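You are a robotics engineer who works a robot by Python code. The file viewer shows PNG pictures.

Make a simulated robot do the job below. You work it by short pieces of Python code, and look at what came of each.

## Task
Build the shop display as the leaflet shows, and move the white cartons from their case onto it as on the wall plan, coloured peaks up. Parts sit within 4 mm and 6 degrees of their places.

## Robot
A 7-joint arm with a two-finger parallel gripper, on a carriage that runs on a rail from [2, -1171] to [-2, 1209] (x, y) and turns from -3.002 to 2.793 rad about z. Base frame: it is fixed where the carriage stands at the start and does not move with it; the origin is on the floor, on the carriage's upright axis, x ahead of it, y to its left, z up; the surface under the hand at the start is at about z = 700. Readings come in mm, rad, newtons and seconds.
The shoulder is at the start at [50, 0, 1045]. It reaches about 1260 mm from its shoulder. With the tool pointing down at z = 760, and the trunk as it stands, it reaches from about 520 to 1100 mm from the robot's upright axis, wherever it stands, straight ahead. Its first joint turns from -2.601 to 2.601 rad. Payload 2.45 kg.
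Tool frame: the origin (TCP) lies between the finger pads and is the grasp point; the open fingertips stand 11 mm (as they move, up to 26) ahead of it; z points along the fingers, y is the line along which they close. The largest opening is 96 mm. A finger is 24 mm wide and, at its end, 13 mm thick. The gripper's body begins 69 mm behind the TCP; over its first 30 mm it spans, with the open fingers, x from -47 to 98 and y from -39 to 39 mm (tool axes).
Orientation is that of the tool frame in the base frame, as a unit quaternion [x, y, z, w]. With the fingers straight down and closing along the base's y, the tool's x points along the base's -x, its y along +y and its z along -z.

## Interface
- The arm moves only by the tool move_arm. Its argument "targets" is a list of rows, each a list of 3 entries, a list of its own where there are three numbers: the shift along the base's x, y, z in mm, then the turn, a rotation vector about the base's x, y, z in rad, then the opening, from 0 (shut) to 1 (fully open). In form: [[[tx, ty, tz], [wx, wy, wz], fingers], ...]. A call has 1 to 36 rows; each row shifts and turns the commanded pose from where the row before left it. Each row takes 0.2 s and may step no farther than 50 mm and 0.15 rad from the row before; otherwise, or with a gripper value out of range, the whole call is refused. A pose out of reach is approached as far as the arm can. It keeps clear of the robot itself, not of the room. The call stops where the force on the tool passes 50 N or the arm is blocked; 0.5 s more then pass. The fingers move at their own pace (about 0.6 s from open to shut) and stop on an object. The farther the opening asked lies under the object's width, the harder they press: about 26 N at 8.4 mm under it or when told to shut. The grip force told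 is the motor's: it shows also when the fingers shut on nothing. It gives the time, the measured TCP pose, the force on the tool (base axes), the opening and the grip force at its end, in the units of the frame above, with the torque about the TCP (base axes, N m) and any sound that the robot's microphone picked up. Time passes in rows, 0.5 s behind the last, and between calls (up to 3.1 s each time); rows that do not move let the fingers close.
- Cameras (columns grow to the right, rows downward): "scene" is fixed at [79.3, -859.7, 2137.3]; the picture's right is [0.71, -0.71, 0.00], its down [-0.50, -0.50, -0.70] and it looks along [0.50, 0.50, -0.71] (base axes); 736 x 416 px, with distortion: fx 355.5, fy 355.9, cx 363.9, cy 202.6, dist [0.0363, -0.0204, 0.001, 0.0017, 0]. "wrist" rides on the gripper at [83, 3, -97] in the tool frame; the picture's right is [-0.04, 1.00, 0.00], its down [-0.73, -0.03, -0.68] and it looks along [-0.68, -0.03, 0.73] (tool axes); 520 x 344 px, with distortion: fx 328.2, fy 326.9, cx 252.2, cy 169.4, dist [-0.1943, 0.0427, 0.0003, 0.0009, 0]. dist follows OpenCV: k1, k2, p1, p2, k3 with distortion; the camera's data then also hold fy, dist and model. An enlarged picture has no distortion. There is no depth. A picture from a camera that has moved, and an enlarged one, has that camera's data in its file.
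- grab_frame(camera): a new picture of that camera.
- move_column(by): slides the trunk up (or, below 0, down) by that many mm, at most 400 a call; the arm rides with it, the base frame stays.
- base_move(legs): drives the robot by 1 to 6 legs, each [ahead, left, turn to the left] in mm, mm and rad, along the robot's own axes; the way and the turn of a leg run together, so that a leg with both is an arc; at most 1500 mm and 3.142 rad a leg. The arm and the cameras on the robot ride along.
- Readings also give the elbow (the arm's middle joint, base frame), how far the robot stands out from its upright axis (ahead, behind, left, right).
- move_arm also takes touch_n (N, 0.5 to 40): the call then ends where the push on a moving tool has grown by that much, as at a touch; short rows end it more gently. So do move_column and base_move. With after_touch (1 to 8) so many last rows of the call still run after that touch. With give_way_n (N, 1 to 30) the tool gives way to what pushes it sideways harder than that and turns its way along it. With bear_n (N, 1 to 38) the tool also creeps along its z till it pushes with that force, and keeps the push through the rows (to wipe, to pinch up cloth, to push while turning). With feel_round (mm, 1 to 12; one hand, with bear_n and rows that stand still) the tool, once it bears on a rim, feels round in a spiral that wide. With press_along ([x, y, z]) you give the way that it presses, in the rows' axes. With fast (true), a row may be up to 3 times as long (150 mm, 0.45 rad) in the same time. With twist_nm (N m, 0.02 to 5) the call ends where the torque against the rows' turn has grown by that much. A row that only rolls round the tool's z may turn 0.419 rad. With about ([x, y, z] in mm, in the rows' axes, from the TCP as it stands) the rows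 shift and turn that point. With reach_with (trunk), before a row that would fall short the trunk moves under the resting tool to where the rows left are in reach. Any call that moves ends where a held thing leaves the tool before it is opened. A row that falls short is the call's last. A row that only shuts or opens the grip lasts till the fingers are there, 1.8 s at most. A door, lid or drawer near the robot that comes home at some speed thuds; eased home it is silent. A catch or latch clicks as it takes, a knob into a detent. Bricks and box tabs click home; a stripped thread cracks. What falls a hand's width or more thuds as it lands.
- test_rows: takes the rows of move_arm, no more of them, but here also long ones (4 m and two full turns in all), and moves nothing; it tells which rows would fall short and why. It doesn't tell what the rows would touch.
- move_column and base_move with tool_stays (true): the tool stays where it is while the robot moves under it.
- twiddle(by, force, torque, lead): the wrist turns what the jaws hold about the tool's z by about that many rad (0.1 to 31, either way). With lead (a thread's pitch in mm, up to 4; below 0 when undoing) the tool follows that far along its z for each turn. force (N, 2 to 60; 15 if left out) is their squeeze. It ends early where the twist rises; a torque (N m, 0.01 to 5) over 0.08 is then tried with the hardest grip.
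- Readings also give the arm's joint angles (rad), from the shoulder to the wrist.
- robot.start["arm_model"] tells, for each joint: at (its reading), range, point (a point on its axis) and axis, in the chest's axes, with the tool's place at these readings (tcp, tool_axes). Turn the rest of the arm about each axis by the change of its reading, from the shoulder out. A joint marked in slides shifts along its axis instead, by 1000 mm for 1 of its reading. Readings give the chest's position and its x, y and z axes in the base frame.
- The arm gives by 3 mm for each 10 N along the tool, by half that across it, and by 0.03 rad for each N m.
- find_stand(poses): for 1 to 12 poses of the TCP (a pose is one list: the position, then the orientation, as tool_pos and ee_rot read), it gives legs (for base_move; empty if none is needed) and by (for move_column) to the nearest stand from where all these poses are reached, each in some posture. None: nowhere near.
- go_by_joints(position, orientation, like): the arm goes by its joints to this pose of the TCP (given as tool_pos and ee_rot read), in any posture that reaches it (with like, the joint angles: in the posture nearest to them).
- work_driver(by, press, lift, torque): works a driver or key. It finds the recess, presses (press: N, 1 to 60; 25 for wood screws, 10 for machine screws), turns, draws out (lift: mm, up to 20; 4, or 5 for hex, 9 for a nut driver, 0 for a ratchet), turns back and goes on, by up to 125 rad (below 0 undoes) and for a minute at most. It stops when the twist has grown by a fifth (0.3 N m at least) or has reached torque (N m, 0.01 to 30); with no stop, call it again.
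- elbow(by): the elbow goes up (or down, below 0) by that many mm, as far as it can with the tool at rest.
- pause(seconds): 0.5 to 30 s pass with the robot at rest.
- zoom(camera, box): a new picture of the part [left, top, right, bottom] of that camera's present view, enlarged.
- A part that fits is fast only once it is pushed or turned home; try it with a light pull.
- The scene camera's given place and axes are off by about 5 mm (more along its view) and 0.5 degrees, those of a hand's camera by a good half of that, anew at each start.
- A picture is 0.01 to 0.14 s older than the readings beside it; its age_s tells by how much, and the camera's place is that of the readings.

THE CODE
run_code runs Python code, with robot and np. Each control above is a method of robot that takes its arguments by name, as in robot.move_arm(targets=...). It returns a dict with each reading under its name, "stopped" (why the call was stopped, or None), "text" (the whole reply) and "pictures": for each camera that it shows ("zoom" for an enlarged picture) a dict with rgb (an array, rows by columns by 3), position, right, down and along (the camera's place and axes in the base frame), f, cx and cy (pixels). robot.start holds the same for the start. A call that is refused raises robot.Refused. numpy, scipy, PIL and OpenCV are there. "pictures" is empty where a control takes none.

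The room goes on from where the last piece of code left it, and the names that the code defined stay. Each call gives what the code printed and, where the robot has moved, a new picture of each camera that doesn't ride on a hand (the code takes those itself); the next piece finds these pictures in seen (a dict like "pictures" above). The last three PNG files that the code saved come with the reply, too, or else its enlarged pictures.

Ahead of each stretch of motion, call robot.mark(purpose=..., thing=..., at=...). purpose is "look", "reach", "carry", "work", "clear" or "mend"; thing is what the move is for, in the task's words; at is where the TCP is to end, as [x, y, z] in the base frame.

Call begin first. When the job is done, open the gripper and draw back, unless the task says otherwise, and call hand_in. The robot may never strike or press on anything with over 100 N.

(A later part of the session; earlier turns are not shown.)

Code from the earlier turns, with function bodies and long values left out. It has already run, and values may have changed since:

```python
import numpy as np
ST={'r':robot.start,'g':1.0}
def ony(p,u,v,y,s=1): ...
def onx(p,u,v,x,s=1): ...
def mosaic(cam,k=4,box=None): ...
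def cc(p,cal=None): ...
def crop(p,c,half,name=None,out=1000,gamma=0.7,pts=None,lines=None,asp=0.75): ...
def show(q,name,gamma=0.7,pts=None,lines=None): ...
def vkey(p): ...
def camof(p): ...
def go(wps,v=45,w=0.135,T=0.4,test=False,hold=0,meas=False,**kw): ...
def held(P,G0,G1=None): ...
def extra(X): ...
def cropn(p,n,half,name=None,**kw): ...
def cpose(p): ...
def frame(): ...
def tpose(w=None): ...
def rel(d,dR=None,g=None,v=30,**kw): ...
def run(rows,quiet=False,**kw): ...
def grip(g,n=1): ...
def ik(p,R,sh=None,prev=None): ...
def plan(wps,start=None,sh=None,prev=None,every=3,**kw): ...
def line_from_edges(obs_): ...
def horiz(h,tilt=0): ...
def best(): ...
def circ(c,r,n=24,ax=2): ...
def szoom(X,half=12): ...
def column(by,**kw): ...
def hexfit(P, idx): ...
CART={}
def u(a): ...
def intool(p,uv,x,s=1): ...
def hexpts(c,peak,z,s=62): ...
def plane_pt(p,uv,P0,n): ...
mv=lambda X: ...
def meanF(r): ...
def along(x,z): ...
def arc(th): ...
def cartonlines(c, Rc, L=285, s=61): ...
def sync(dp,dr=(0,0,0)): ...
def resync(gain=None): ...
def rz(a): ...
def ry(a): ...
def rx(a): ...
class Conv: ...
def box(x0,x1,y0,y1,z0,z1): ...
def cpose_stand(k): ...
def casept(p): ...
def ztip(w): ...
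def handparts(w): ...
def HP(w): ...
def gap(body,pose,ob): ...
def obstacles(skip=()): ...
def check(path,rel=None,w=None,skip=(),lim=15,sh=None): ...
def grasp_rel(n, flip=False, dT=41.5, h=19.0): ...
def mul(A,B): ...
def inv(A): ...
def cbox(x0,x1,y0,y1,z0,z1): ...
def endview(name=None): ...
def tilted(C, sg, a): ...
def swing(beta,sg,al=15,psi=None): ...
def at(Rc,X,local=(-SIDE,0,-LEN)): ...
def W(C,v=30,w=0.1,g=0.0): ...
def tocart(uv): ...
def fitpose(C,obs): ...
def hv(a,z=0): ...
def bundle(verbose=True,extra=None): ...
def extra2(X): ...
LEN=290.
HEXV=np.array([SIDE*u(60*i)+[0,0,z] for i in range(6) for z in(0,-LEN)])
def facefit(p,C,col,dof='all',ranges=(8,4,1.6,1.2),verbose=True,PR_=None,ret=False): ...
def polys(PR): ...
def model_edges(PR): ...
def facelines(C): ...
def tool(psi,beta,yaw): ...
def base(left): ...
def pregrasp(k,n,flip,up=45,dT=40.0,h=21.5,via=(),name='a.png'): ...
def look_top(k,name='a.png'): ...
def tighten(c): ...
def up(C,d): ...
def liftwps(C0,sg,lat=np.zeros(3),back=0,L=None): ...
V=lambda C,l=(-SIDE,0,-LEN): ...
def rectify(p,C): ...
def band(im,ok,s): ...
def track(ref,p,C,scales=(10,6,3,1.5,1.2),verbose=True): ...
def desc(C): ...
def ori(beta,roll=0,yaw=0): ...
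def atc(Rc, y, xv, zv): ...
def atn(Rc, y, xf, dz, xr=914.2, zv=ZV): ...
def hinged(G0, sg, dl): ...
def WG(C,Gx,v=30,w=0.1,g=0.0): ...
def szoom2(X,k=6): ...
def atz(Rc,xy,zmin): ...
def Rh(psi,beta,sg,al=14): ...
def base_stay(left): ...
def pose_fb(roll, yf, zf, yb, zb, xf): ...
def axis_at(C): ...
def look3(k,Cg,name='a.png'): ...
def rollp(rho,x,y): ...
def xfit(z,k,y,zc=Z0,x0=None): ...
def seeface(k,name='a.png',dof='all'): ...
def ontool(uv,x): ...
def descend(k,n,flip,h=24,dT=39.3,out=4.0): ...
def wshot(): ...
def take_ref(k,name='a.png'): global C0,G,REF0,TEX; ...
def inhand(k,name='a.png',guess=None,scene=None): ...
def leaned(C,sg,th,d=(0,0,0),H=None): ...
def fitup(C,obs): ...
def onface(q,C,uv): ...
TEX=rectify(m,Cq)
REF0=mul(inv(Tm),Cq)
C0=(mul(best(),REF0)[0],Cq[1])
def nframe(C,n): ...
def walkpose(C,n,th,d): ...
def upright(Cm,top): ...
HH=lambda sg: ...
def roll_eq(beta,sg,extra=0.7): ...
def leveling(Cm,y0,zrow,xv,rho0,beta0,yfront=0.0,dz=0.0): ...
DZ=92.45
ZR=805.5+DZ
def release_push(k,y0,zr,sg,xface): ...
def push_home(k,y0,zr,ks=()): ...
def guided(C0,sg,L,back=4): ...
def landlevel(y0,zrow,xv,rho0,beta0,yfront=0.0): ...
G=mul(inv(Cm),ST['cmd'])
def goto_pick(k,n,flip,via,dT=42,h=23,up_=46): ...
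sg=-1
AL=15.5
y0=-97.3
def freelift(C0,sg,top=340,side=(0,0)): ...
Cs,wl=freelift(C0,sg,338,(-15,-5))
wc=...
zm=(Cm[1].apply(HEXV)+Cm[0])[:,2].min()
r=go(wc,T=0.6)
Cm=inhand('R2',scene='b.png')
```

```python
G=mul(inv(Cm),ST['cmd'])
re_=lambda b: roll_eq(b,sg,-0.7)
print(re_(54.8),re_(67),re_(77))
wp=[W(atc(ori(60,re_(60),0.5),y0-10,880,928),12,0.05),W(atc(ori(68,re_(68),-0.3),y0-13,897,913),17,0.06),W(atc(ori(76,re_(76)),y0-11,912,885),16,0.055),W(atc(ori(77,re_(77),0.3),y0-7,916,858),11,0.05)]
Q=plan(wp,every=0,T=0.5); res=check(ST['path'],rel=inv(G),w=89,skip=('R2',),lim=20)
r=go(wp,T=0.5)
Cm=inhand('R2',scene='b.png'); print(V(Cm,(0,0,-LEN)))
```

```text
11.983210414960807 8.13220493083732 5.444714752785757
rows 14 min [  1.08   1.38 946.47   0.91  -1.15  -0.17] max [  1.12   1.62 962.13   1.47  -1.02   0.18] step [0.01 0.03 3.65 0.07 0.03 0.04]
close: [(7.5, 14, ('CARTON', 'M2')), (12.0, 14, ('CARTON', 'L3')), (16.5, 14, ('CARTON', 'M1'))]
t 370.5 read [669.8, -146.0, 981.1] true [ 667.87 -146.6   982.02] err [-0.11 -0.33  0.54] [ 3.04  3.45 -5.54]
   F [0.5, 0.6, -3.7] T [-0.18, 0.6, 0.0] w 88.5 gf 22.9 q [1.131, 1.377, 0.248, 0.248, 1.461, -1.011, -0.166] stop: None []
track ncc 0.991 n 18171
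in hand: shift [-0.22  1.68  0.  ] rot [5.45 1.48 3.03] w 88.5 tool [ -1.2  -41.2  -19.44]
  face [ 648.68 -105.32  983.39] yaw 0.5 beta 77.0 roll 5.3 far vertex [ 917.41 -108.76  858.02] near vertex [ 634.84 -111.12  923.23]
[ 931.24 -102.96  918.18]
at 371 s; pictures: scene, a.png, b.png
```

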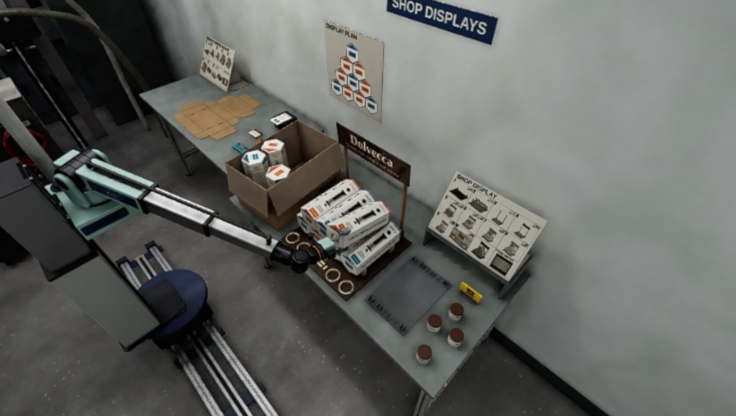

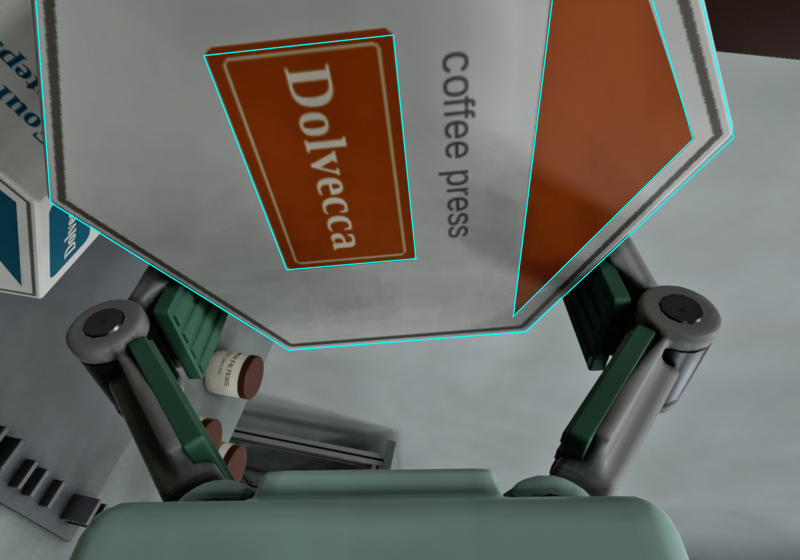

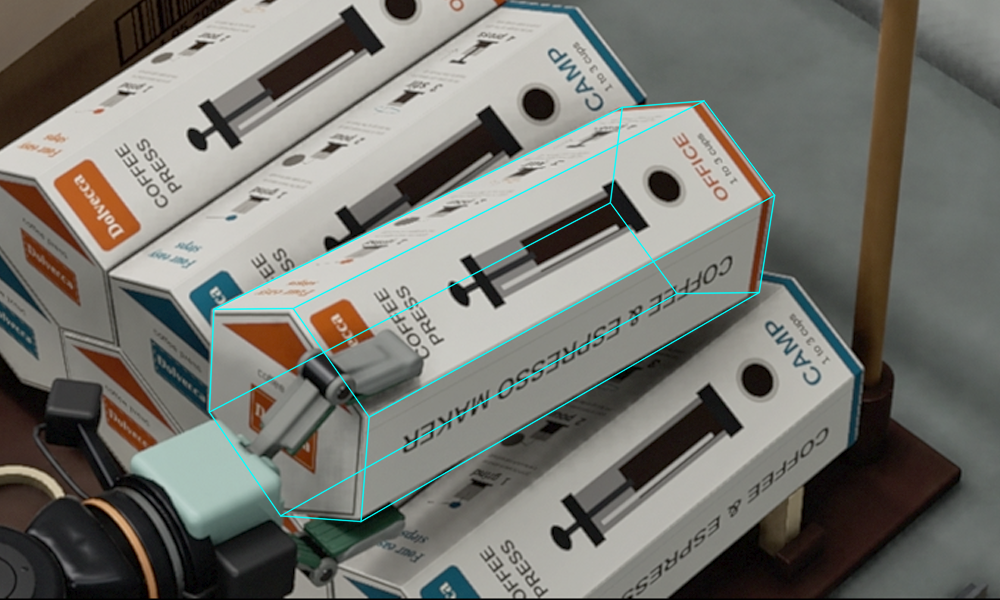

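```python
G=mul(inv(Cm),ST['cmd']); yaw_,be_,ro_=desc(Cm)
Cs=landlevel(y0-0.8,ZR,917,ro_,be_,-7)
wp=[W(C,v,0.05) for C,v in zip(Cs,(10,13,13,9,4))]
Q=plan(wp,every=0,T=0.4); res=check(ST['path'],rel=inv(G),w=89,skip=('R2',),lim=15)
r=go(wp,T=0.4,hold=2); print(meanF(r))
Cm=inhand('R2',scene='b.png'); print(axis_at(Cm))
```

```text
face [ 648.68 -105.32  983.39] yaw 0.5 beta 77.0 roll 5.3 far vertex [ 917.41 -108.76  858.02] near vertex [ 634.84 -111.12  923.23]
rows 12 min [  1.12   1.24 955.89   1.47  -1.09  -0.34] max [  1.14   1.38 972.93   1.78  -1.02  -0.17] step [0.   0.02 2.98 0.05 0.01 0.02]
close: [(-2.8, 5, ('CARTON', 'L3')), (-1.9, 12, ('CARTON', 'M1')), (1.6, 4, ('CARTON', 'M2')), (7.3, 6, ('fingm', 'L3'))]
t 373.4 read [648.5, -139.6, 896.6] true [ 646.02 -140.57  894.06] err [-0.88 -1.31 -0.68] [ 2.45  2.26 -3.2 ]
   F [1.5, -1.2, -0.8] T [-0.07, -0.01, -0.02] w 88.5 gf 22.9 q [1.152, 1.239, 0.257, 0.257, 1.784, -1.084, -0.337] stop: None []
['mean force: [1.02, -0.61, -1.26]']
track ncc 0.991 n 18202
in hand: shift [-0.2   1.66 -0.05] rot [5.56 1.48 3.02] w 88.5 tool [ -1.21 -41.22 -19.32]
  face [627.74 -98.63 896.29] yaw 0.1 beta 90.0 roll 0.1 far vertex [917.76 -98.11 834.41] near vertex [627.77 -98.7  834.29]
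[array([-98.4, 896.3]), array([-98.1, 896.4])]
at 373 s; pictures: scene, a.png, b.png
```

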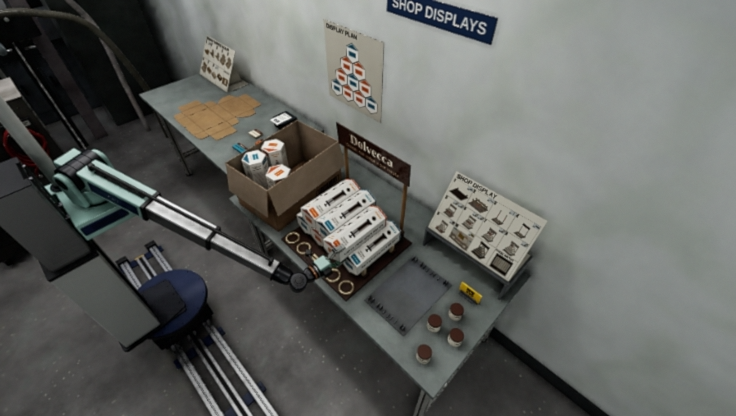

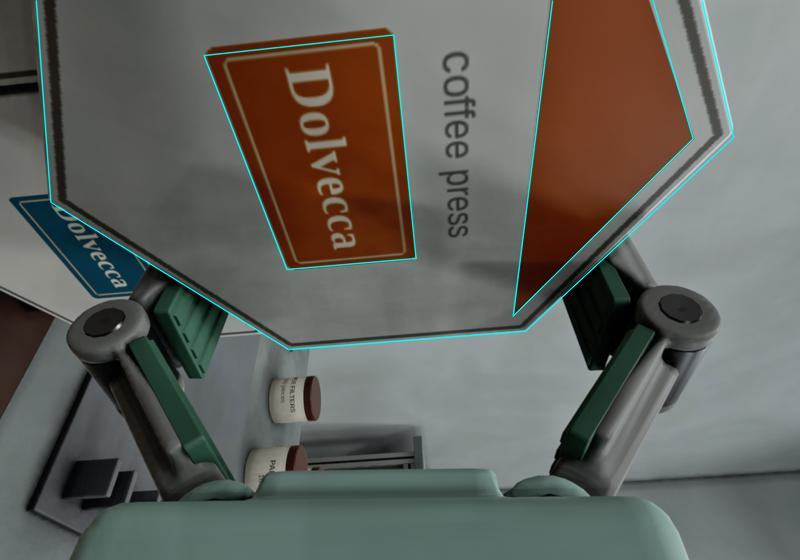

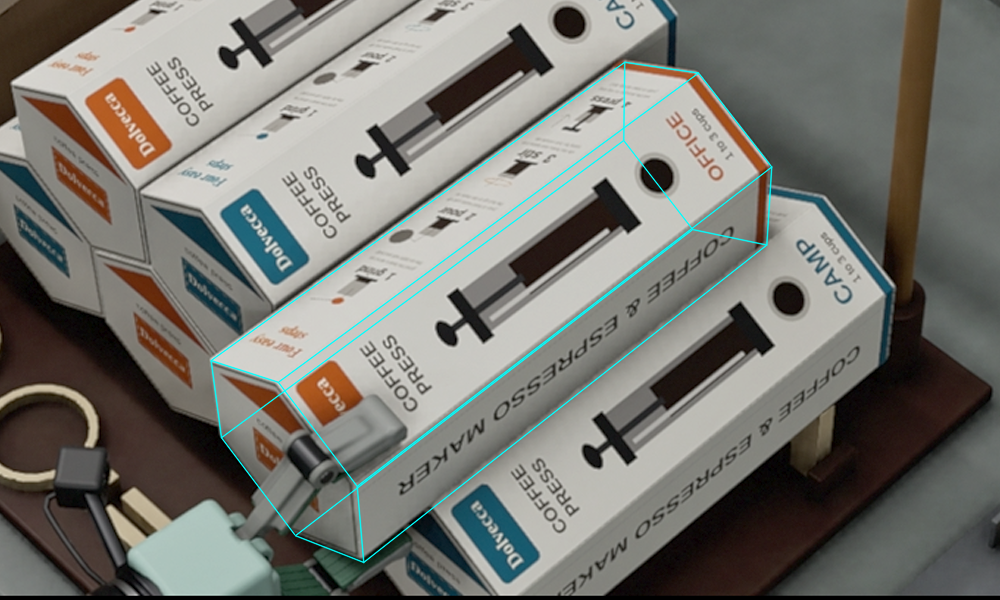

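```python
Cq,Tm=release_push('R2',y0,ZR,sg,627.5)
assert abs(Cq[0][1]-y0)<3.5 and abs(Cq[0][2]-ZR)<3.5
JARPICS=[mosaic('wrist',3,(0,100,520,344))]
Cq=push_home('R2',y0,ZR)
```

```text
rows 10 min [  1.14   1.23 932.23   1.7   -1.22  -0.37] max [  1.2    1.24 975.19   1.78  -1.09  -0.34] step [0.02 0.   9.16 0.03 0.04 0.01]
close: [(3.2, 0, ('fingp', 'R2')), (5.4, 0, ('fingm', 'R2'))]
t 376.3 read [594.8, -99.6, 895.5] true [593.8  -96.82 894.03] err [-0.7   0.48 -0.92] [-3.35  4.32 -5.23]
   F [-0.7, -0.1, 0.7] T [0.02, 0.02, 0.02] w 40.3 gf 0.1 q [1.197, 1.23, 0.236, 0.236, 1.703, -1.203, -0.368] stop: None []
facefit n 96 hex 38 med err 0.30
facefit n 93 hex 35 med err 0.10
  face [627.07 -97.47 896.53] yaw -2.0 beta 89.4 roll -0.2 far vertex [ 916.23 -107.48  831.51] near vertex [626.43 -97.26 834.54]
tool [593.8  -96.82 894.03] face - tool [33.27 -0.65  2.5 ]
t 378.4 read [649.4, -98.6, 896.2] true [647.83 -97.7  893.66] err [-1.8  -0.4  -1.29] [-3.92  3.63 -3.89]
   F [-3.8, 0.7, -0.1] T [-0.01, -0.08, 0.06] w 40.3 gf 1.0 q [1.141, 1.237, 0.246, 0.246, 1.723, -1.15, -0.368] stop: None []
facefit n 94 hex 37 med err 0.30
facefit n 91 hex 33 med err 0.09
  face [673.95 -98.53 895.96] yaw -1.9 beta 89.4 roll -0.2 far vertex [ 963.17 -107.75  831.06] near vertex [673.34 -98.3  833.97]
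tool [647.83 -97.7  893.66] face - tool [26.12 -0.84  2.3 ]
at 379 s; pictures: scene, a.png, b.png
```

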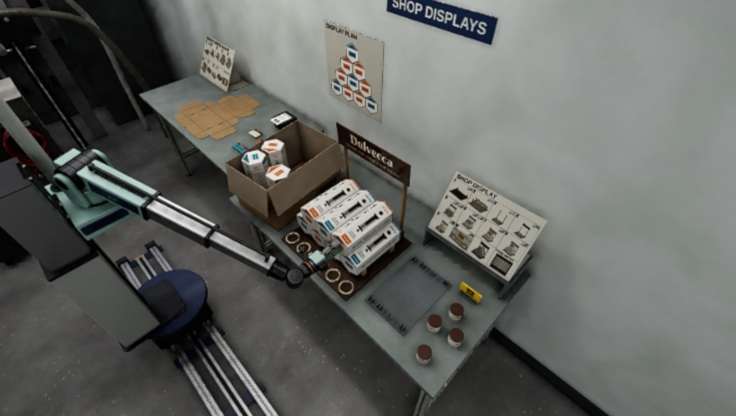

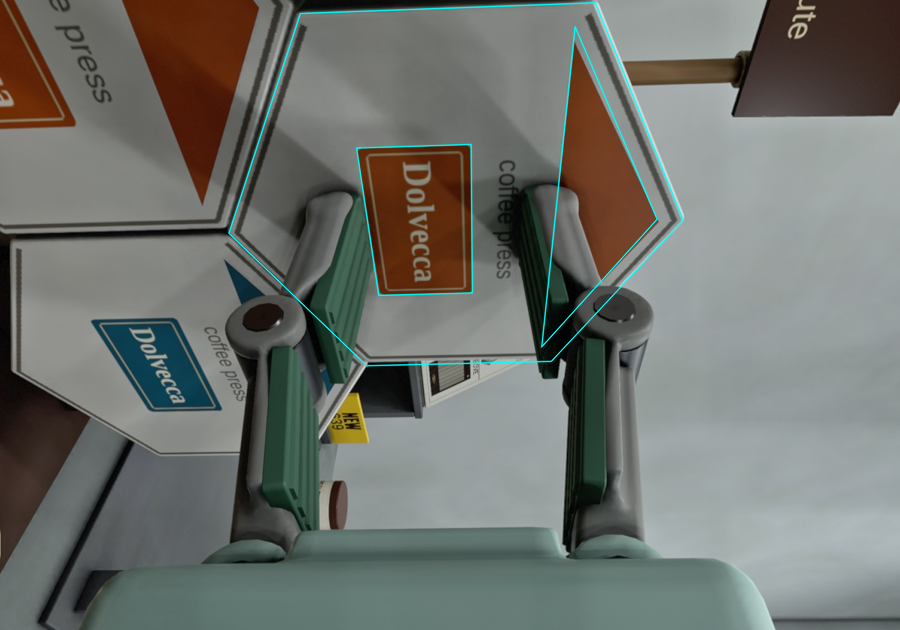

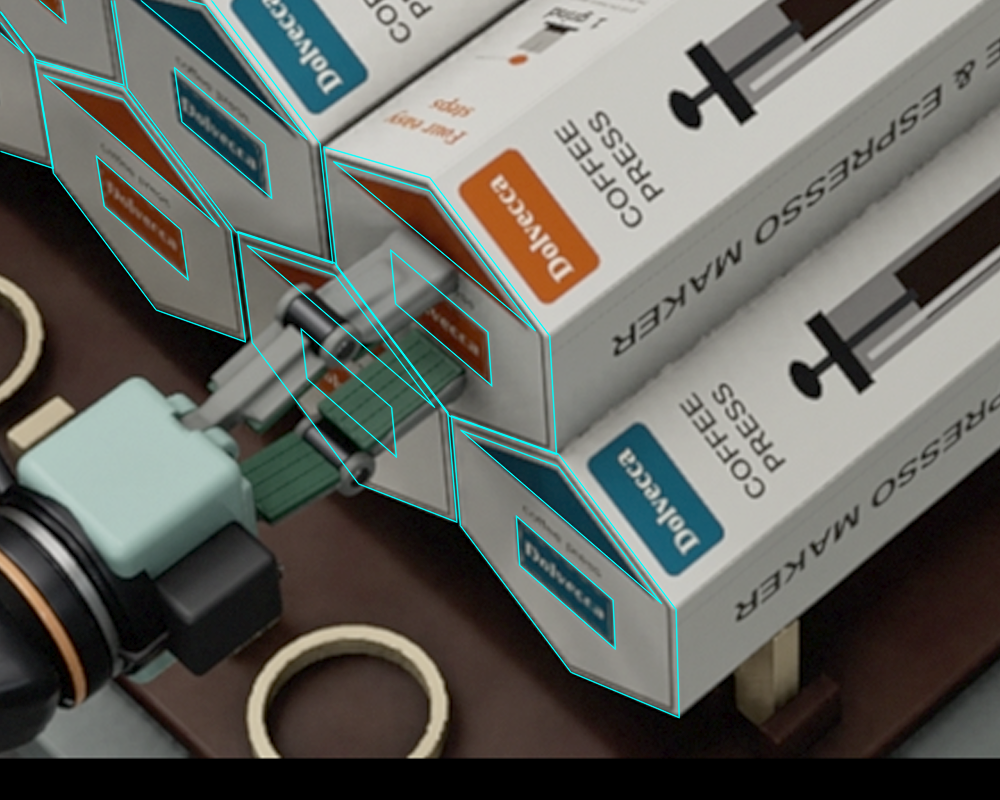

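```python
CART['L2']['c']=CART['L2']['c']+[-0.5,-1]
def goto_pick(k,n,flip,via,dT=42,h=23,up_=46,w=0.135):
    resync(0.4)
    T=mul(cpose_stand(k),grasp_rel(n,flip,dT,h)); print(T[0])
    robot.mark(purpose='reach',thing={'o':'orange','b':'blue'}[CART[k]['col']]+' carton in the case',at=list(map(float,T[0])))
    p,R=ST['cmd']
    wp=[(p+[-32,0,6],None,0.42,22)]+via+[(T[0]+[-8,-12,85],T[1],1.0),(T[0]+[0,0,up_],None,1.0,25)]
    Q=plan(wp,every=0,w=w); res=check(ST['path'][2:],lim=20)
    assert min(v[0] for v in res.values())>3 and len(ST['path'])<=37
    r=go(wp,w=w); resync(0.4)
    return look_top(k)
q=goto_pick('L2',90,False,[(np.array([620,-60,1010]),tool(0,62,-55),0.75),(np.array([700,150,1095]),tool(0,25,10),1.0),(np.array([780,370,1085]),tool(0,5,75),1.0)],w=0.147)
```

```text
resync [-1.02 -0.85 -0.02] [-4.46  3.31 -3.45]
[840.66 556.4  970.5 ]
rows 34 min [  0.2    1.24 794.29   0.    -1.64  -2.41] max [  1.16   1.69 953.12   1.72  -1.13  -0.37] step [ 0.05  0.04 13.05  0.12  0.03  0.11]
close: [(11.9, 32, ('fingm', 'L2')), (11.9, 32, ('fingp', 'L2')), (18.8, 0, ('fingp', 'R2')), (19.2, 0, ('fingm', 'R2')), (19.6, 0, ('fingm', 'L3')), (19.7, 0, ('fingm', 'M1'))]
t 385.8 read [842.0, 556.2, 1018.4] true [ 841.04  556.39 1016.59] err [ 0.38 -0.01  0.09] [-3.14 -0.81 -0.14]
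   F [0.1, -0.4, -0.9] T [0.0, 0.0, 0.01] w 93.6 gf 0.1 q [0.211, 1.604, 0.175, 0.175, -0.002, -1.602, -2.405] stop: None []
resync [ 0.86 -0.11  1.  ] [-2.91 -0.85 -0.53]
facefit n 120 hex 50 med err 0.34
facefit n 120 hex 50 med err 0.14
L2 flat [0.45 1.21 0.  ] 0.03106465838185518 free z [ 0.15  1.67 -0.84]
at 386 s; pictures: scene, a.png
```

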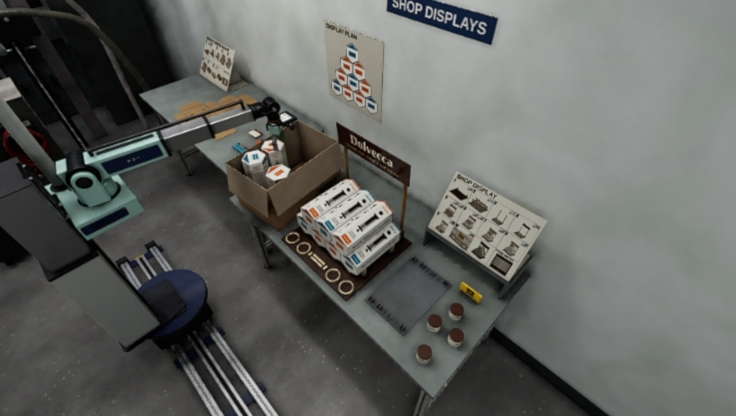

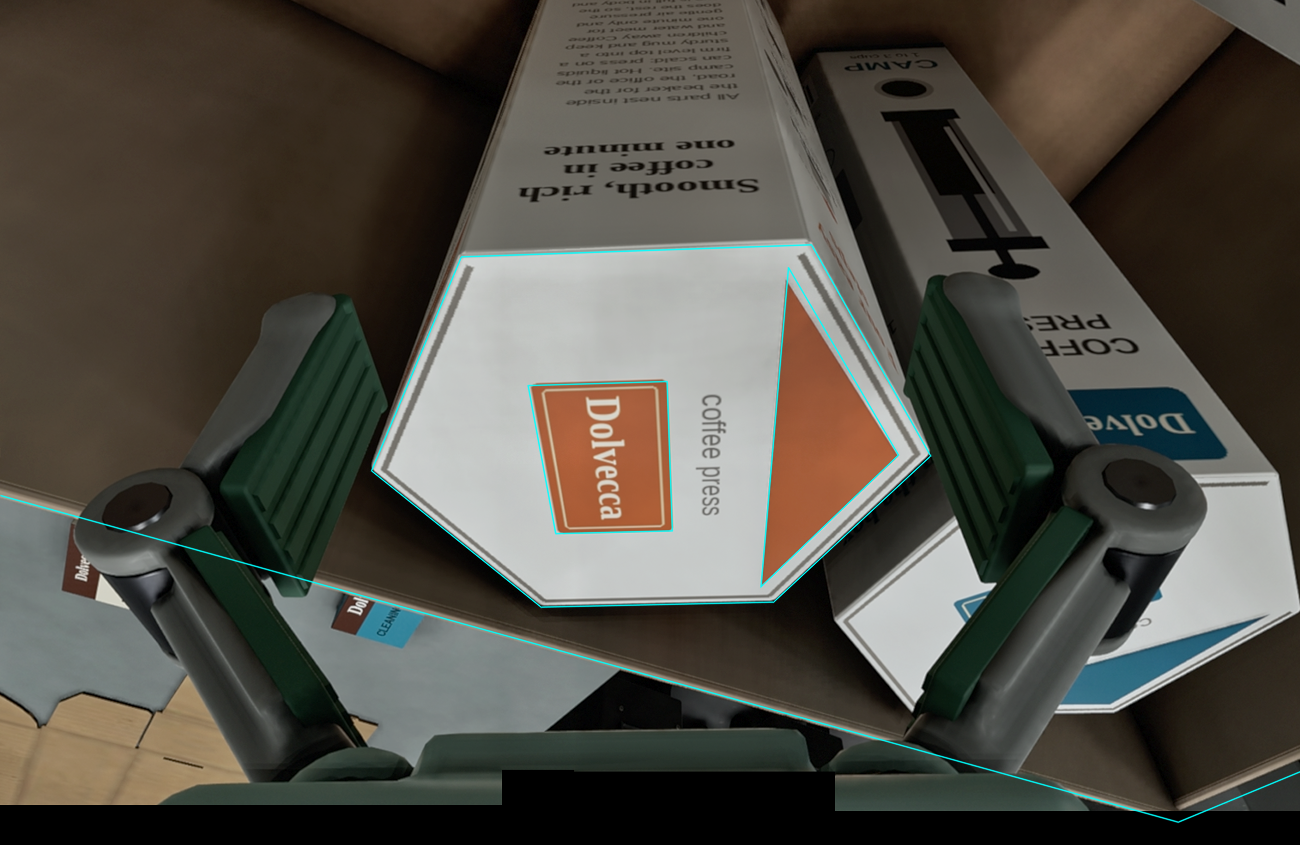

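```python
r=descend('L2',90,False,h=22,dT=38.7,out=4.5)
assert not r['stopped']
r=grip(0.0); take_ref('L2')
m=wshot(); qq=cropn(dict(m,rgb=m['raw']),(0,0.16),0.46,'a.png',out=1500,asp=0.55,gamma=0.7)
```

```text
t 388.5 read [840.0, 558.4, 971.9] true [838.68 560.5  970.81] err [-0.45  0.25 -1.  ] [-4.33 -1.    0.57]
   F [-0.2, -2.5, 1.6] T [-0.04, 0.03, 0.07] w 93.9 gf 0.5 q [0.208, 1.546, 0.173, 0.173, -0.003, -1.545, -2.402] stop: None []
facefit n 106 hex 36 med err 0.17
carton [814.67 592.89 993.44] tool: along n 40.3 side 0.1 depth 22.6
t 389.4 read [839.7, 558.7, 972.2] true [838.93 560.27 971.41] err [-0.21  0.02 -0.39] [-4.87 -0.31  1.9 ]
   F [-0.2, -3.0, 2.2] T [0.03, -0.02, 0.05] w 92.0 gf 25.7 q [0.206, 1.548, 0.173, 0.173, -0.003, -1.546, -2.403] stop: None []
facefit n 86 hex 23 med err 0.17
carton [815.03 593.26 993.53] -143.47963315760245 tool in carton [  0.43  40.72 -22.12] G [  0.21  40.21 -22.18]
at 389 s; pictures: scene, a.png
```

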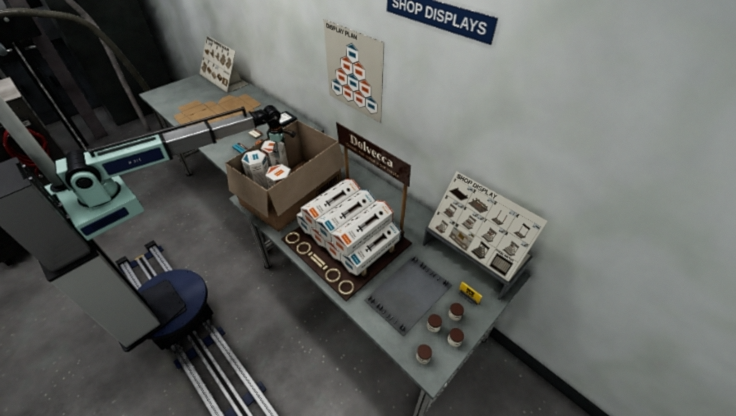

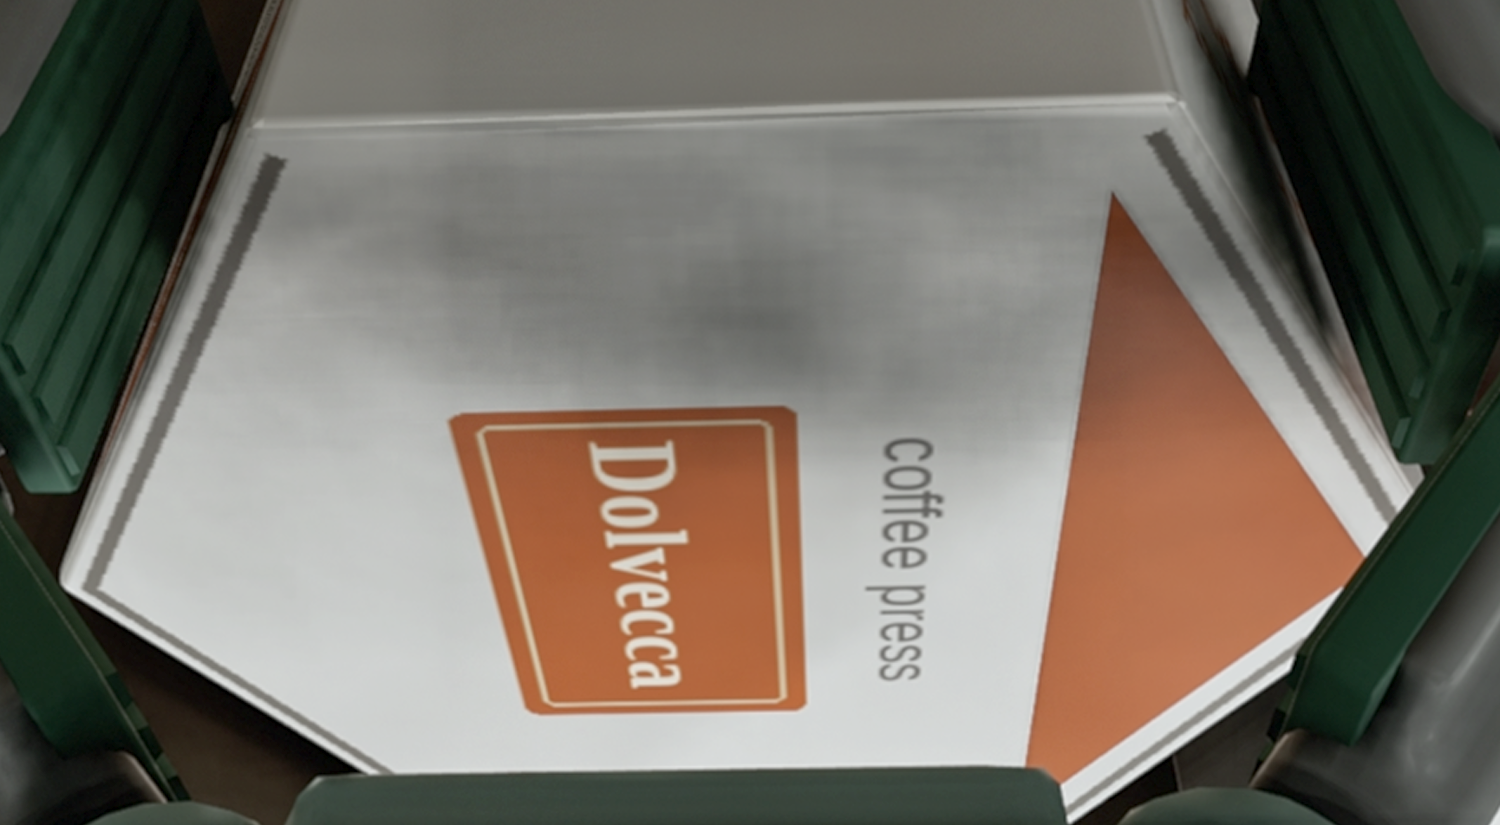

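```python
def ref_corners(k,obs):
    global TEX,REF0,G,C0
    Cq=fitup(cpose_stand(k),obs); Cq=(Cq[0]+Cq[1].apply([0,-0.3,0.2]),Cq[1]); Tm=tpose(m)
    TEX=rectify(m,Cq); REF0=mul(inv(Tm),Cq); ST['rel']=REF0
    C0=(mul(best(),REF0)[0],Cq[1]); G=mul(inv(C0),ST['cmd']); print(Cq[0],inv(REF0)[0],G[0])
ref_corners('L2',[(qq,hv(120),(250,124)),(qq,hv(60),(1182,97)),(qq,hv(180),(57,579))])
sg=1; AL=14.0; y0=66.65; ZR=805.5+2*DZ
def leanwps(C0,sg):
    nn=C0[1].apply([0,sg,0]); H=np.array([0,sg*27.,-10.])
    Cs=[leaned(C0,sg,th,nn*a+[0,0,dz],H) for th,a,dz in ((4,1,4.5),(8,2,8),(11.5,3,11.5),(AL,6,18))]
    return Cs,[W(C,v,w_) for C,v,w_ in zip(Cs,(8,10,10,12),(0.04,0.045,0.045,0.04))]
Cs,wl=leanwps(C0,sg); print(Cs[-1][0]+Cs[-1][1].apply([0,0,-145]),(Cs[-1][1].apply(HEXV)+Cs[-1][0])[:,2].min())
wl+=[W(atz(Rh(214,0,sg,AL),(868,535),728),18,0.1)]
wr=[W(atz(Rh(ps,0,sg,AL),xy,z),30,0.135) for ps,xy,z in ((185,(895,510),745),(140,(900,505),770),(95,(900,505),810),(50,(895,500),880),(10,(885,490),970))]
wr+=[W(atz(Rh(-8,4,sg,AL),(875,475),1030),26,0.1)]
wc=[W(atz(Rh(-AL,12,sg,AL),(815,330),1032),28,0.06),W(atz(Rh(-AL,26,sg,AL),(775,170),1035),26,0.06),W(atz(Rh(-AL,43,sg,AL),(755,75),1030),22,0.06),W(at(Rh(-AL,56,sg,AL),(870,y0+5,1015)),18,0.06)]
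Q=plan(wl+wr+wc,every=4,T=0.5); res=check(ST['path'],rel=inv(G),w=92,skip=('L2',),lim=25)
```

```text
res [ 0.6  -0.21 -0.3  -0.28 -0.39  0.66]
[815.65 592.48 993.19] [  0.4   39.74 -21.77] [  0.18  39.22 -21.83]
[839.42 560.17 864.12] 710.436388071297
[839. 560. 972.] [  0.2    1.55 805.93   0.    -1.55  -2.4 ]
[841. 558. 980.] [  0.18   1.55 790.03  -0.08  -1.47  -2.38]
[855. 544. 999.] [  0.17   1.57 786.43  -0.17  -1.4   -2.34]
[ 888.  511. 1022.] [  0.19   1.6  839.95  -0.22  -1.49  -2.01]
[ 895.  500. 1039.] [  0.19   1.62 877.05  -0.24  -1.64  -1.5 ]
[ 894.  500. 1058.] [  0.2    1.64 903.3   -0.21  -1.77  -1.  ]
[ 892.  503. 1085.] [  0.22   1.67 920.85  -0.11  -1.88  -0.48]
[ 890.  505. 1127.] [  0.25   1.71 929.07   0.01  -1.95   0.05]
[ 888.  504. 1179.] [  0.28   1.77 927.85   0.14  -1.97   0.59]
[ 883.  498. 1248.] [  0.31   1.85 921.77   0.23  -1.96   1.12]
[ 861.  472. 1312.] [  0.36   1.93 897.84   0.27  -1.89   1.43]
[ 809.  377. 1315.] [  0.49   1.94 867.56   0.29  -1.83   1.37]
[ 763.  283. 1311.] [  0.63   1.94 849.62   0.35  -1.73   1.24]
[ 722.  192. 1303.] [  0.77   1.91 842.02   0.44  -1.62   1.08]
[ 681.  121. 1276.] [  0.9    1.85 818.07   0.61  -1.45   0.88]
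[ 679.   94. 1228.] [  0.95   1.76 792.41   0.81  -1.24   0.68]
[ 681.   91. 1217.] [  0.95   1.73 788.01   0.86  -1.2    0.63]
rows 62 min [  0.16   1.55 778.79  -0.24  -1.97  -2.4 ] max [  0.95   1.94 929.54   0.86  -1.2    1.43] step [ 0.04  0.03 13.47  0.05  0.06  0.13]
close: [(2.3, 0, ('CARTON', 'wL')), (20.3, 1, ('CARTON', 'L1')), (22.1, 44, ('CARTON', 'wR')), (23.3, 44, ('CARTON', 'flapR'))]
at 389 s; pictures: none, as the robot has not moved
```

```python
robot.mark(purpose='carry',thing='orange carton to the third row, left groove',at=[650.,107.,990.])
A=wl+wr[:4]; B=wr[4:]+wc
Q=plan(A,every=0,T=0.5); assert len(ST['path'])<=37
r=go(A,T=0.5)
Cm=inhand('L2'); assert r['gripper_width']>88 and ST['ncc']>0.8
Q=plan(B,every=0,T=0.6); assert len(ST['path'])<=37
r=go(B,T=0.6)
Cm=inhand('L2',scene='b.png')
```

```text
rows 32 min [  0.16   1.55 778.68  -0.24  -1.97  -2.4 ] max [  0.27   1.75 929.54   0.11  -1.4    0.46] step [ 0.01  0.01 13.72  0.03  0.04  0.14]
t 396.4 read [891.3, 505.5, 1160.7] true [ 890.45  505.71 1161.42] err [ 1.66  0.26 -1.25] [3.67 3.99 1.69]
   F [0.5, 0.3, -4.5] T [0.02, 0.04, 0.02] w 91.6 gf 23.5 q [0.283, 1.749, 0.236, 0.236, 0.11, -1.972, 0.457] stop: None []
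track ncc 0.994 n 15934
in hand: shift [-0.02  0.87  0.89] rot [-2.83 -0.01 -0.05] w 91.6 tool [  0.38  39.94 -20.72]
  face [ 922.99  477.48 1174.24] yaw 140.8 beta 11.1 roll -90.9 far vertex [839.81 465.32 889.86] near vertex [ 883.07  430.05 1174.43]
rows 33 min [  0.27   1.73 787.67   0.11  -1.97   0.46] max [  0.95   1.94 927.77   0.86  -1.2    1.43] step [0.04 0.03 8.29 0.05 0.05 0.13]
t 403.7 read [682.5, 90.6, 1215.9] true [ 681.03   90.79 1214.75] err [-0.02 -0.58 -1.9 ] [ 2.93 11.4  -3.05]
   F [-0.6, 0.2, -5.1] T [0.17, 0.46, 0.03] w 90.8 gf 22.5 q [0.962, 1.733, 0.164, 0.164, 0.846, -1.206, 0.648] stop: None []
track ncc 0.993 n 15956
in hand: shift [-0.01  0.38  0.57] rot [-2.67  0.3  -0.84] w 90.8 tool [ -0.06  40.36 -20.49]
  face [ 660.81   51.23 1222.42] yaw -0.7 beta 55.8 roll -8.5 far vertex [ 866.27   58.   1008.68] near vertex [ 626.45   60.75 1171.7 ]
at 404 s; pictures: scene, a.png, b.png
```

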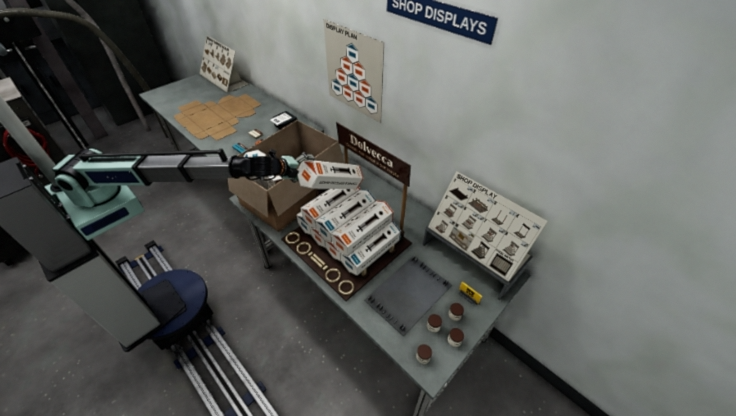

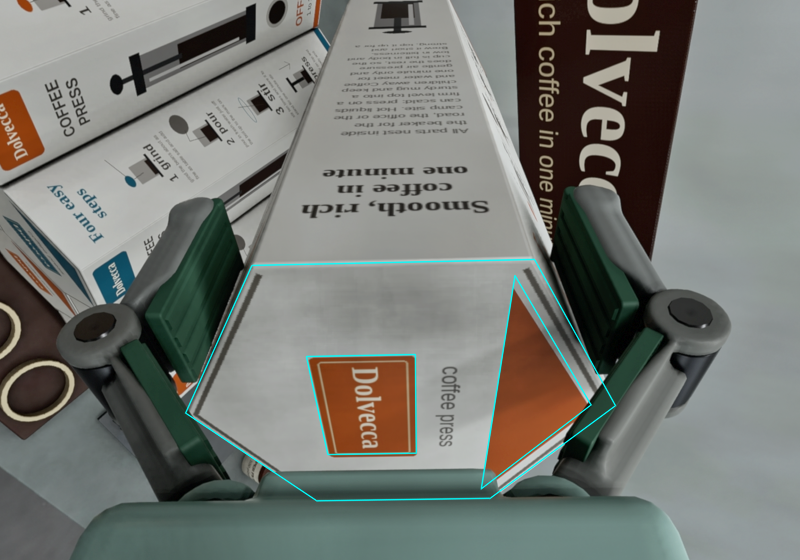

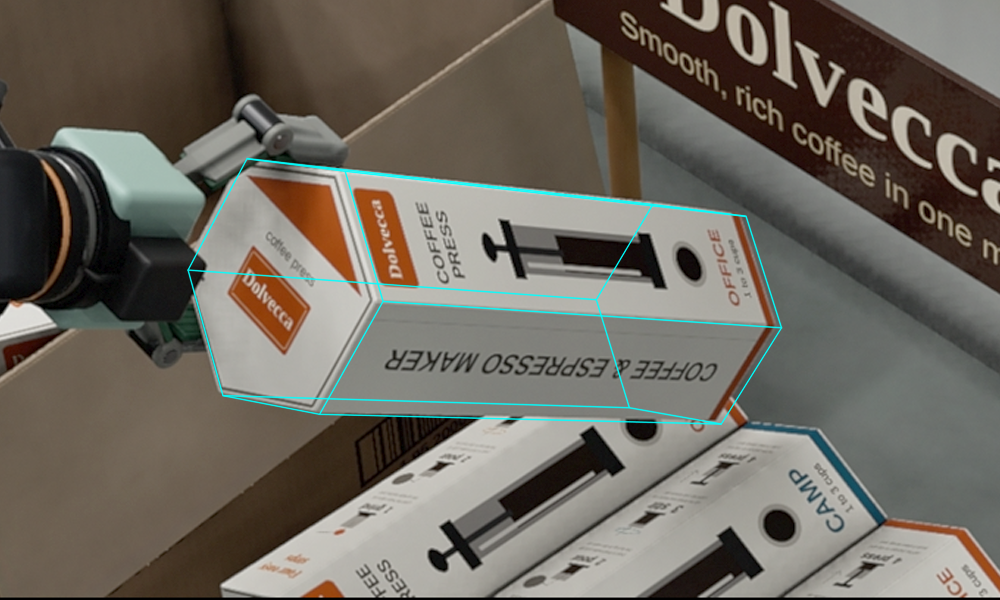

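```python
G=mul(inv(Cm),ST['cmd'])
re_=lambda b: roll_eq(b,sg,-0.5)
print(re_(55.8),re_(67),re_(77))
Cs=landlevel(y0-0.3,ZR,917,re_(77),77,0.0)
wp=[W(atc(ori(66,re_(66),-0.3),y0-4,893,985),17,0.06),W(atc(ori(76,re_(76)),y0-0.5,914,948),16,0.055)]+[W(C,v,0.05) for C,v in zip(Cs,(9,13,13,9,4))]
Q=plan(wp,every=0,T=0.5); res=check(ST['path'],rel=inv(G),w=91,skip=('L2',),lim=20)
r=go(wp,T=0.5,hold=2); print(meanF(r))
Cm=inhand('L2',scene='b.png'); print(axis_at(Cm))
```

```text
-9.551504107682392 -6.123208108364795 -3.4922092627654653
rows 22 min [  0.95   1.28 747.14   0.86  -1.2   -0.36] max [  1.02   1.73 787.56   1.74  -1.03   0.63] step [0.01 0.03 8.69 0.06 0.03 0.07]
close: [(-2.3, 15, ('CARTON', 'M2')), (-1.8, 22, ('CARTON', 'M3')), (9.6, 16, ('fingm', 'M3'))]
t 408.8 read [649.1, 105.9, 989.8] true [646.   106.94 987.35] err [-1.58 -0.28 -1.54] [-6.08  2.82  3.64]
   F [0.1, -0.6, -1.1] T [0.05, 0.46, 0.04] w 90.1 gf 20.6 q [1.031, 1.278, 0.152, 0.152, 1.735, -1.103, -0.358] stop: None []
['mean force: [0.23, -0.69, 0.0]']
track ncc 0.987 n 15897
in hand: shift [-0.05 -0.39  0.22] rot [-2.81  0.44 -1.72] w 90.1 tool [ -0.61  41.16 -19.99]
  face [627.65  65.48 988.89] yaw 0.1 beta 90.1 roll -0.5 far vertex [917.73  66.63 927.26] near vertex [627.73  66.05 926.89]
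[array([ 65.7, 989. ]), array([ 66.1, 989.3])]
at 409 s; pictures: scene, a.png, b.png
```

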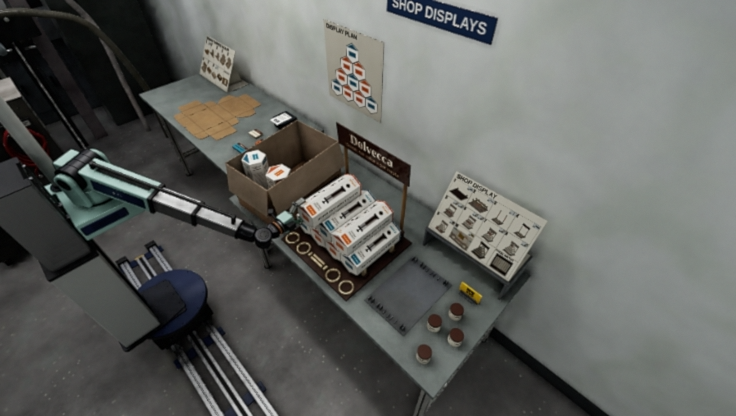

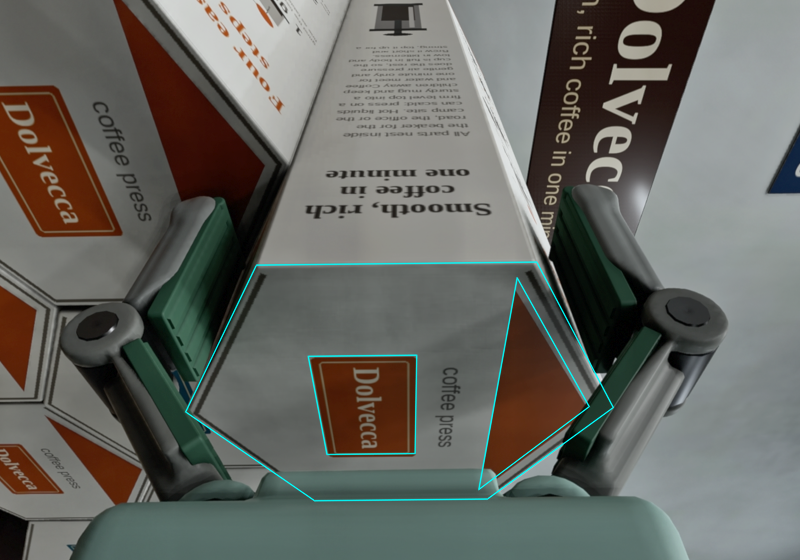

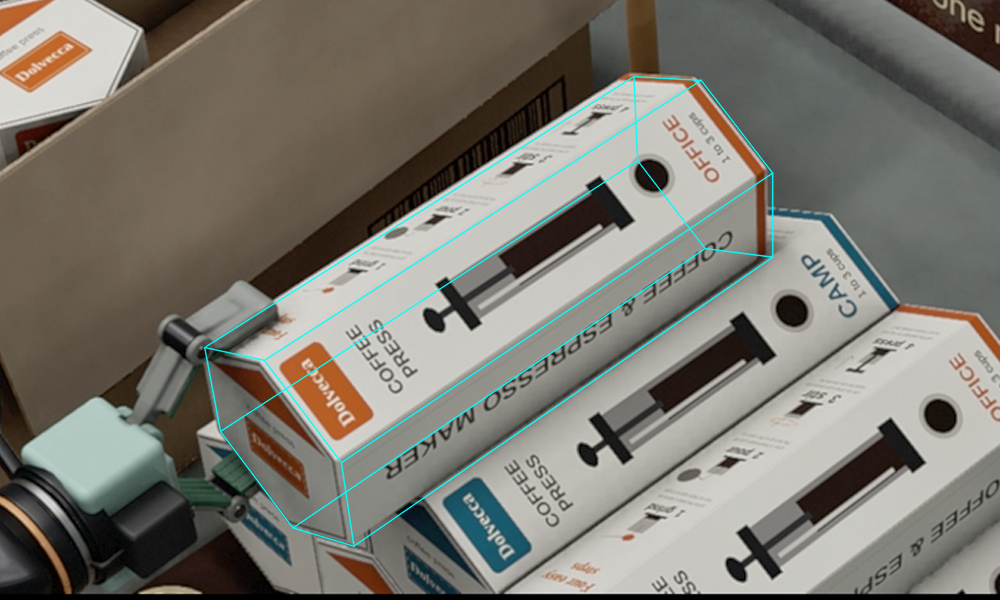

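```python
Cq,Tm=release_push('L2',y0,ZR,sg,626.5)
assert abs(Cq[0][1]-y0)<3.5 and abs(Cq[0][2]-ZR)<3.5
Cq=push_home('L2',y0,ZR)
```

```text
rows 10 min [  1.02   1.27 736.81   1.72  -1.14  -0.36] max [  1.1    1.28 762.24   1.74  -1.1   -0.33] step [0.02 0.   9.27 0.01 0.02 0.01]
close: [(3.1, 0, ('fingp', 'L2')), (4.6, 0, ('fingm', 'L2'))]
t 411.4 read [594.2, 66.8, 985.7] true [593.25  67.56 985.4 ] err [-0.25  0.91 -2.  ] [-4.37 -0.13 -0.42]
   F [0.0, 0.0, 0.2] T [0.01, -0.02, -0.02] w 40.9 gf 0.0 q [1.114, 1.276, 0.15, 0.15, 1.717, -1.122, -0.333] stop: None []
facefit n 97 hex 39 med err 0.30
facefit n 97 hex 39 med err 0.13
  face [627.34  65.41 988.68] yaw -1.8 beta 89.3 roll -0.2 far vertex [916.46  56.42 923.33] near vertex [626.63  65.63 926.69]
tool [593.25  67.56 985.4 ] face - tool [34.09 -2.15  3.28]
t 413.5 read [648.1, 67.6, 986.0] true [646.86  66.77 985.94] err [-2.49  0.12 -1.46] [-5.47 -0.56 -0.32]
   F [-3.2, 1.2, -1.2] T [0.0, 0.0, 0.07] w 40.9 gf 0.1 q [1.051, 1.286, 0.162, 0.162, 1.735, -1.061, -0.332] stop: None []
facefit n 93 hex 37 med err 0.25
facefit n 94 hex 37 med err 0.12
  face [673.05  64.97 988.68] yaw -1.8 beta 89.5 roll -0.1 far vertex [962.34  56.26 924.06] near vertex [672.49  65.13 926.68]
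tool [646.86  66.77 985.94] face - tool [26.18 -1.8   2.74]
at 414 s; pictures: scene, a.png, b.png
```

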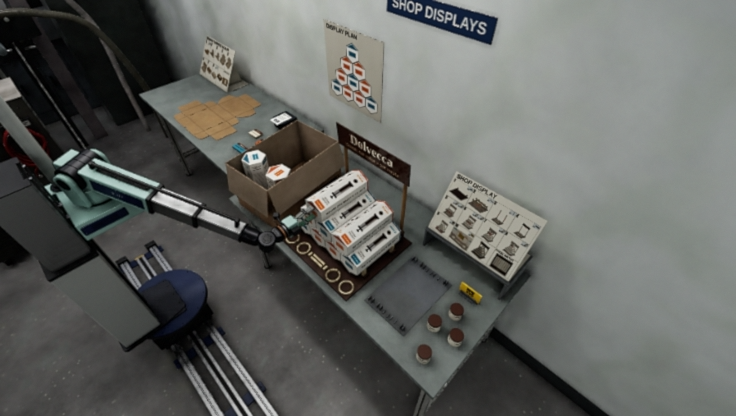

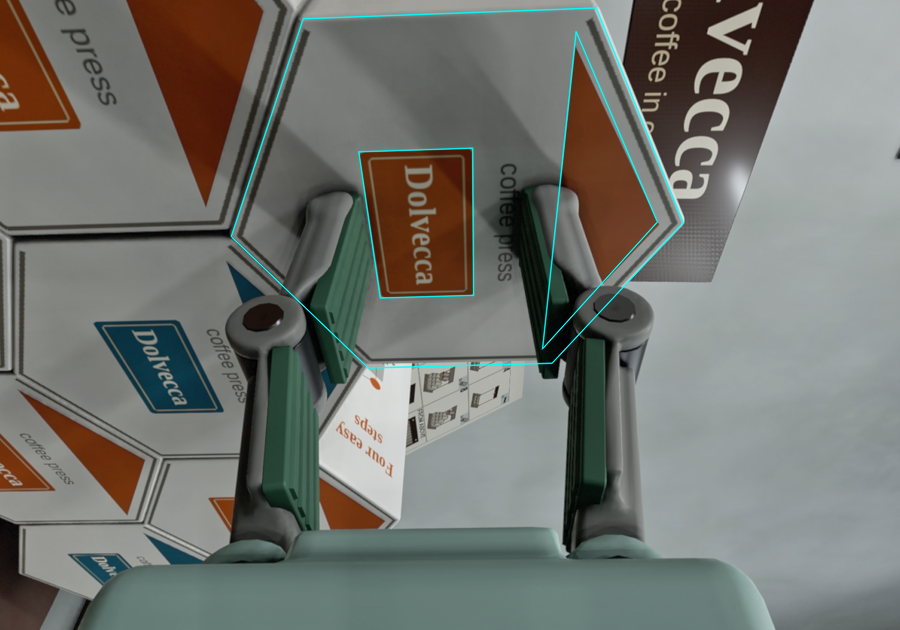

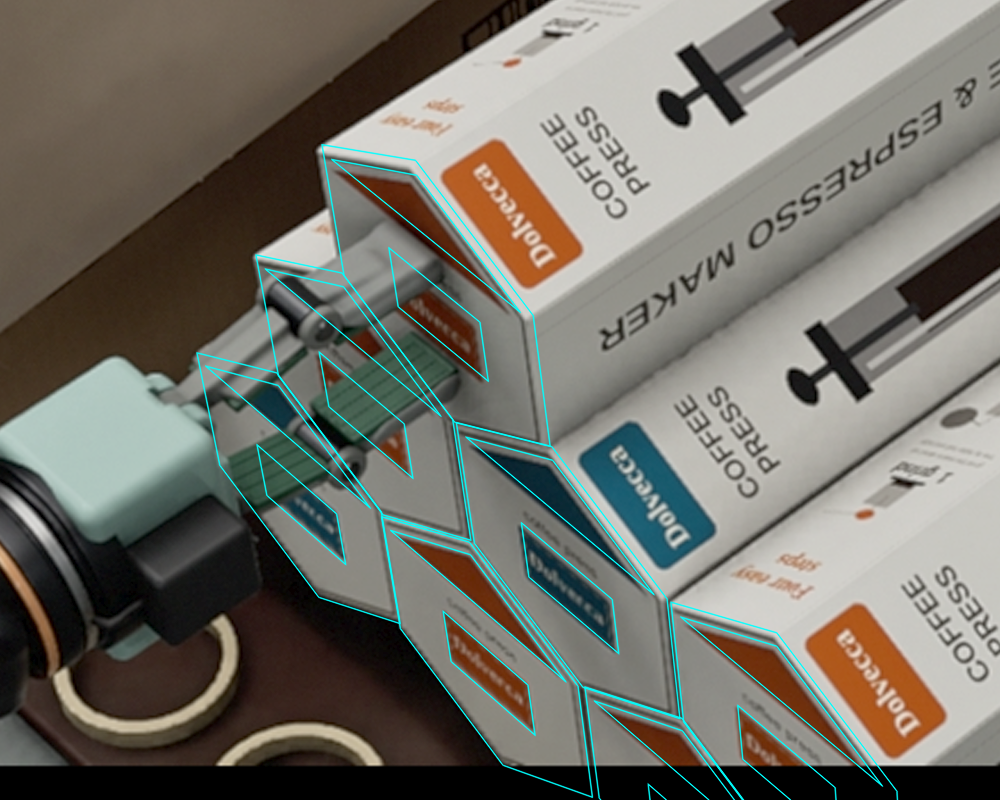

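```python
r=run([[[1.8,0,0],[0,0,0],0.42]])
CART['R1']['c']=CART['R1']['c']+[0.5,-0.3]
q=goto_pick('R1',-90,True,[(np.array([620,110,1075]),tool(0,58,-72),0.75),(np.array([690,260,1105]),tool(0,18,-25),1.0)])
crop(szoom((760,0,900)),(680,10,900),300,'b.png',lines=sum([facelines(CART[j]['pose'])[:3] for j in CART if 'pose' in CART[j]],[]),asp=0.8,out=1200)
```

```text
t 414.1 read [649.5, 65.1, 987.6] true [649.09  66.17 987.5 ] err [-2.06 -0.48  0.1 ] [-3.02 -0.19 -2.43]
   F [-2.8, 0.8, -0.5] T [-0.04, -0.02, -0.03] w 40.9 gf 0.0 q [1.047, 1.286, 0.164, 0.164, 1.735, -1.058, -0.332] stop: None []
resync [-1.86 -1.02  0.15] [-3.01 -0.6  -1.71]
[753.19 395.58 970.5 ]
rows 23 min [  0.43   1.29 720.68   0.    -1.63  -0.55] max [  1.07   1.7  787.51   1.74  -1.05  -0.03] step [ 0.05  0.05 13.45  0.16  0.05  0.07]
close: [(4.5, 21, ('fingm', 'wR')), (8.2, 20, ('fingm', 'flapR')), (11.9, 21, ('fingm', 'R1')), (11.9, 21, ('fingp', 'R1')), (17.5, 0, ('fingp', 'L2')), (17.9, 0, ('fingm', 'L2')), (18.1, 0, ('fingm', 'M2')), (18.1, 0, ('fingm', 'M3'))]
t 419.3 read [755.0, 396.5, 1014.5] true [ 755.2   397.01 1014.09] err [ 2.01  1.43 -2.41] [ 1.35  4.03 -5.43]
   F [-0.1, 0.0, 0.7] T [0.02, 0.0, 0.02] w 95.4 gf 0.1 q [0.436, 1.602, 0.159, 0.159, 0.0, -1.604, -0.531] stop: None []
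resync [ 1.91  1.17 -2.21] [ 0.56  4.01 -5.48]
facefit n 86 hex 37 med err 0.25
facefit n 85 hex 37 med err 0.11
R1 flat [ 0.95 -0.6   0.  ] 0.037777183338519045 free z [ 2.38 -0.45 -1.28]
at 419 s; pictures: scene, a.png, b.png
```

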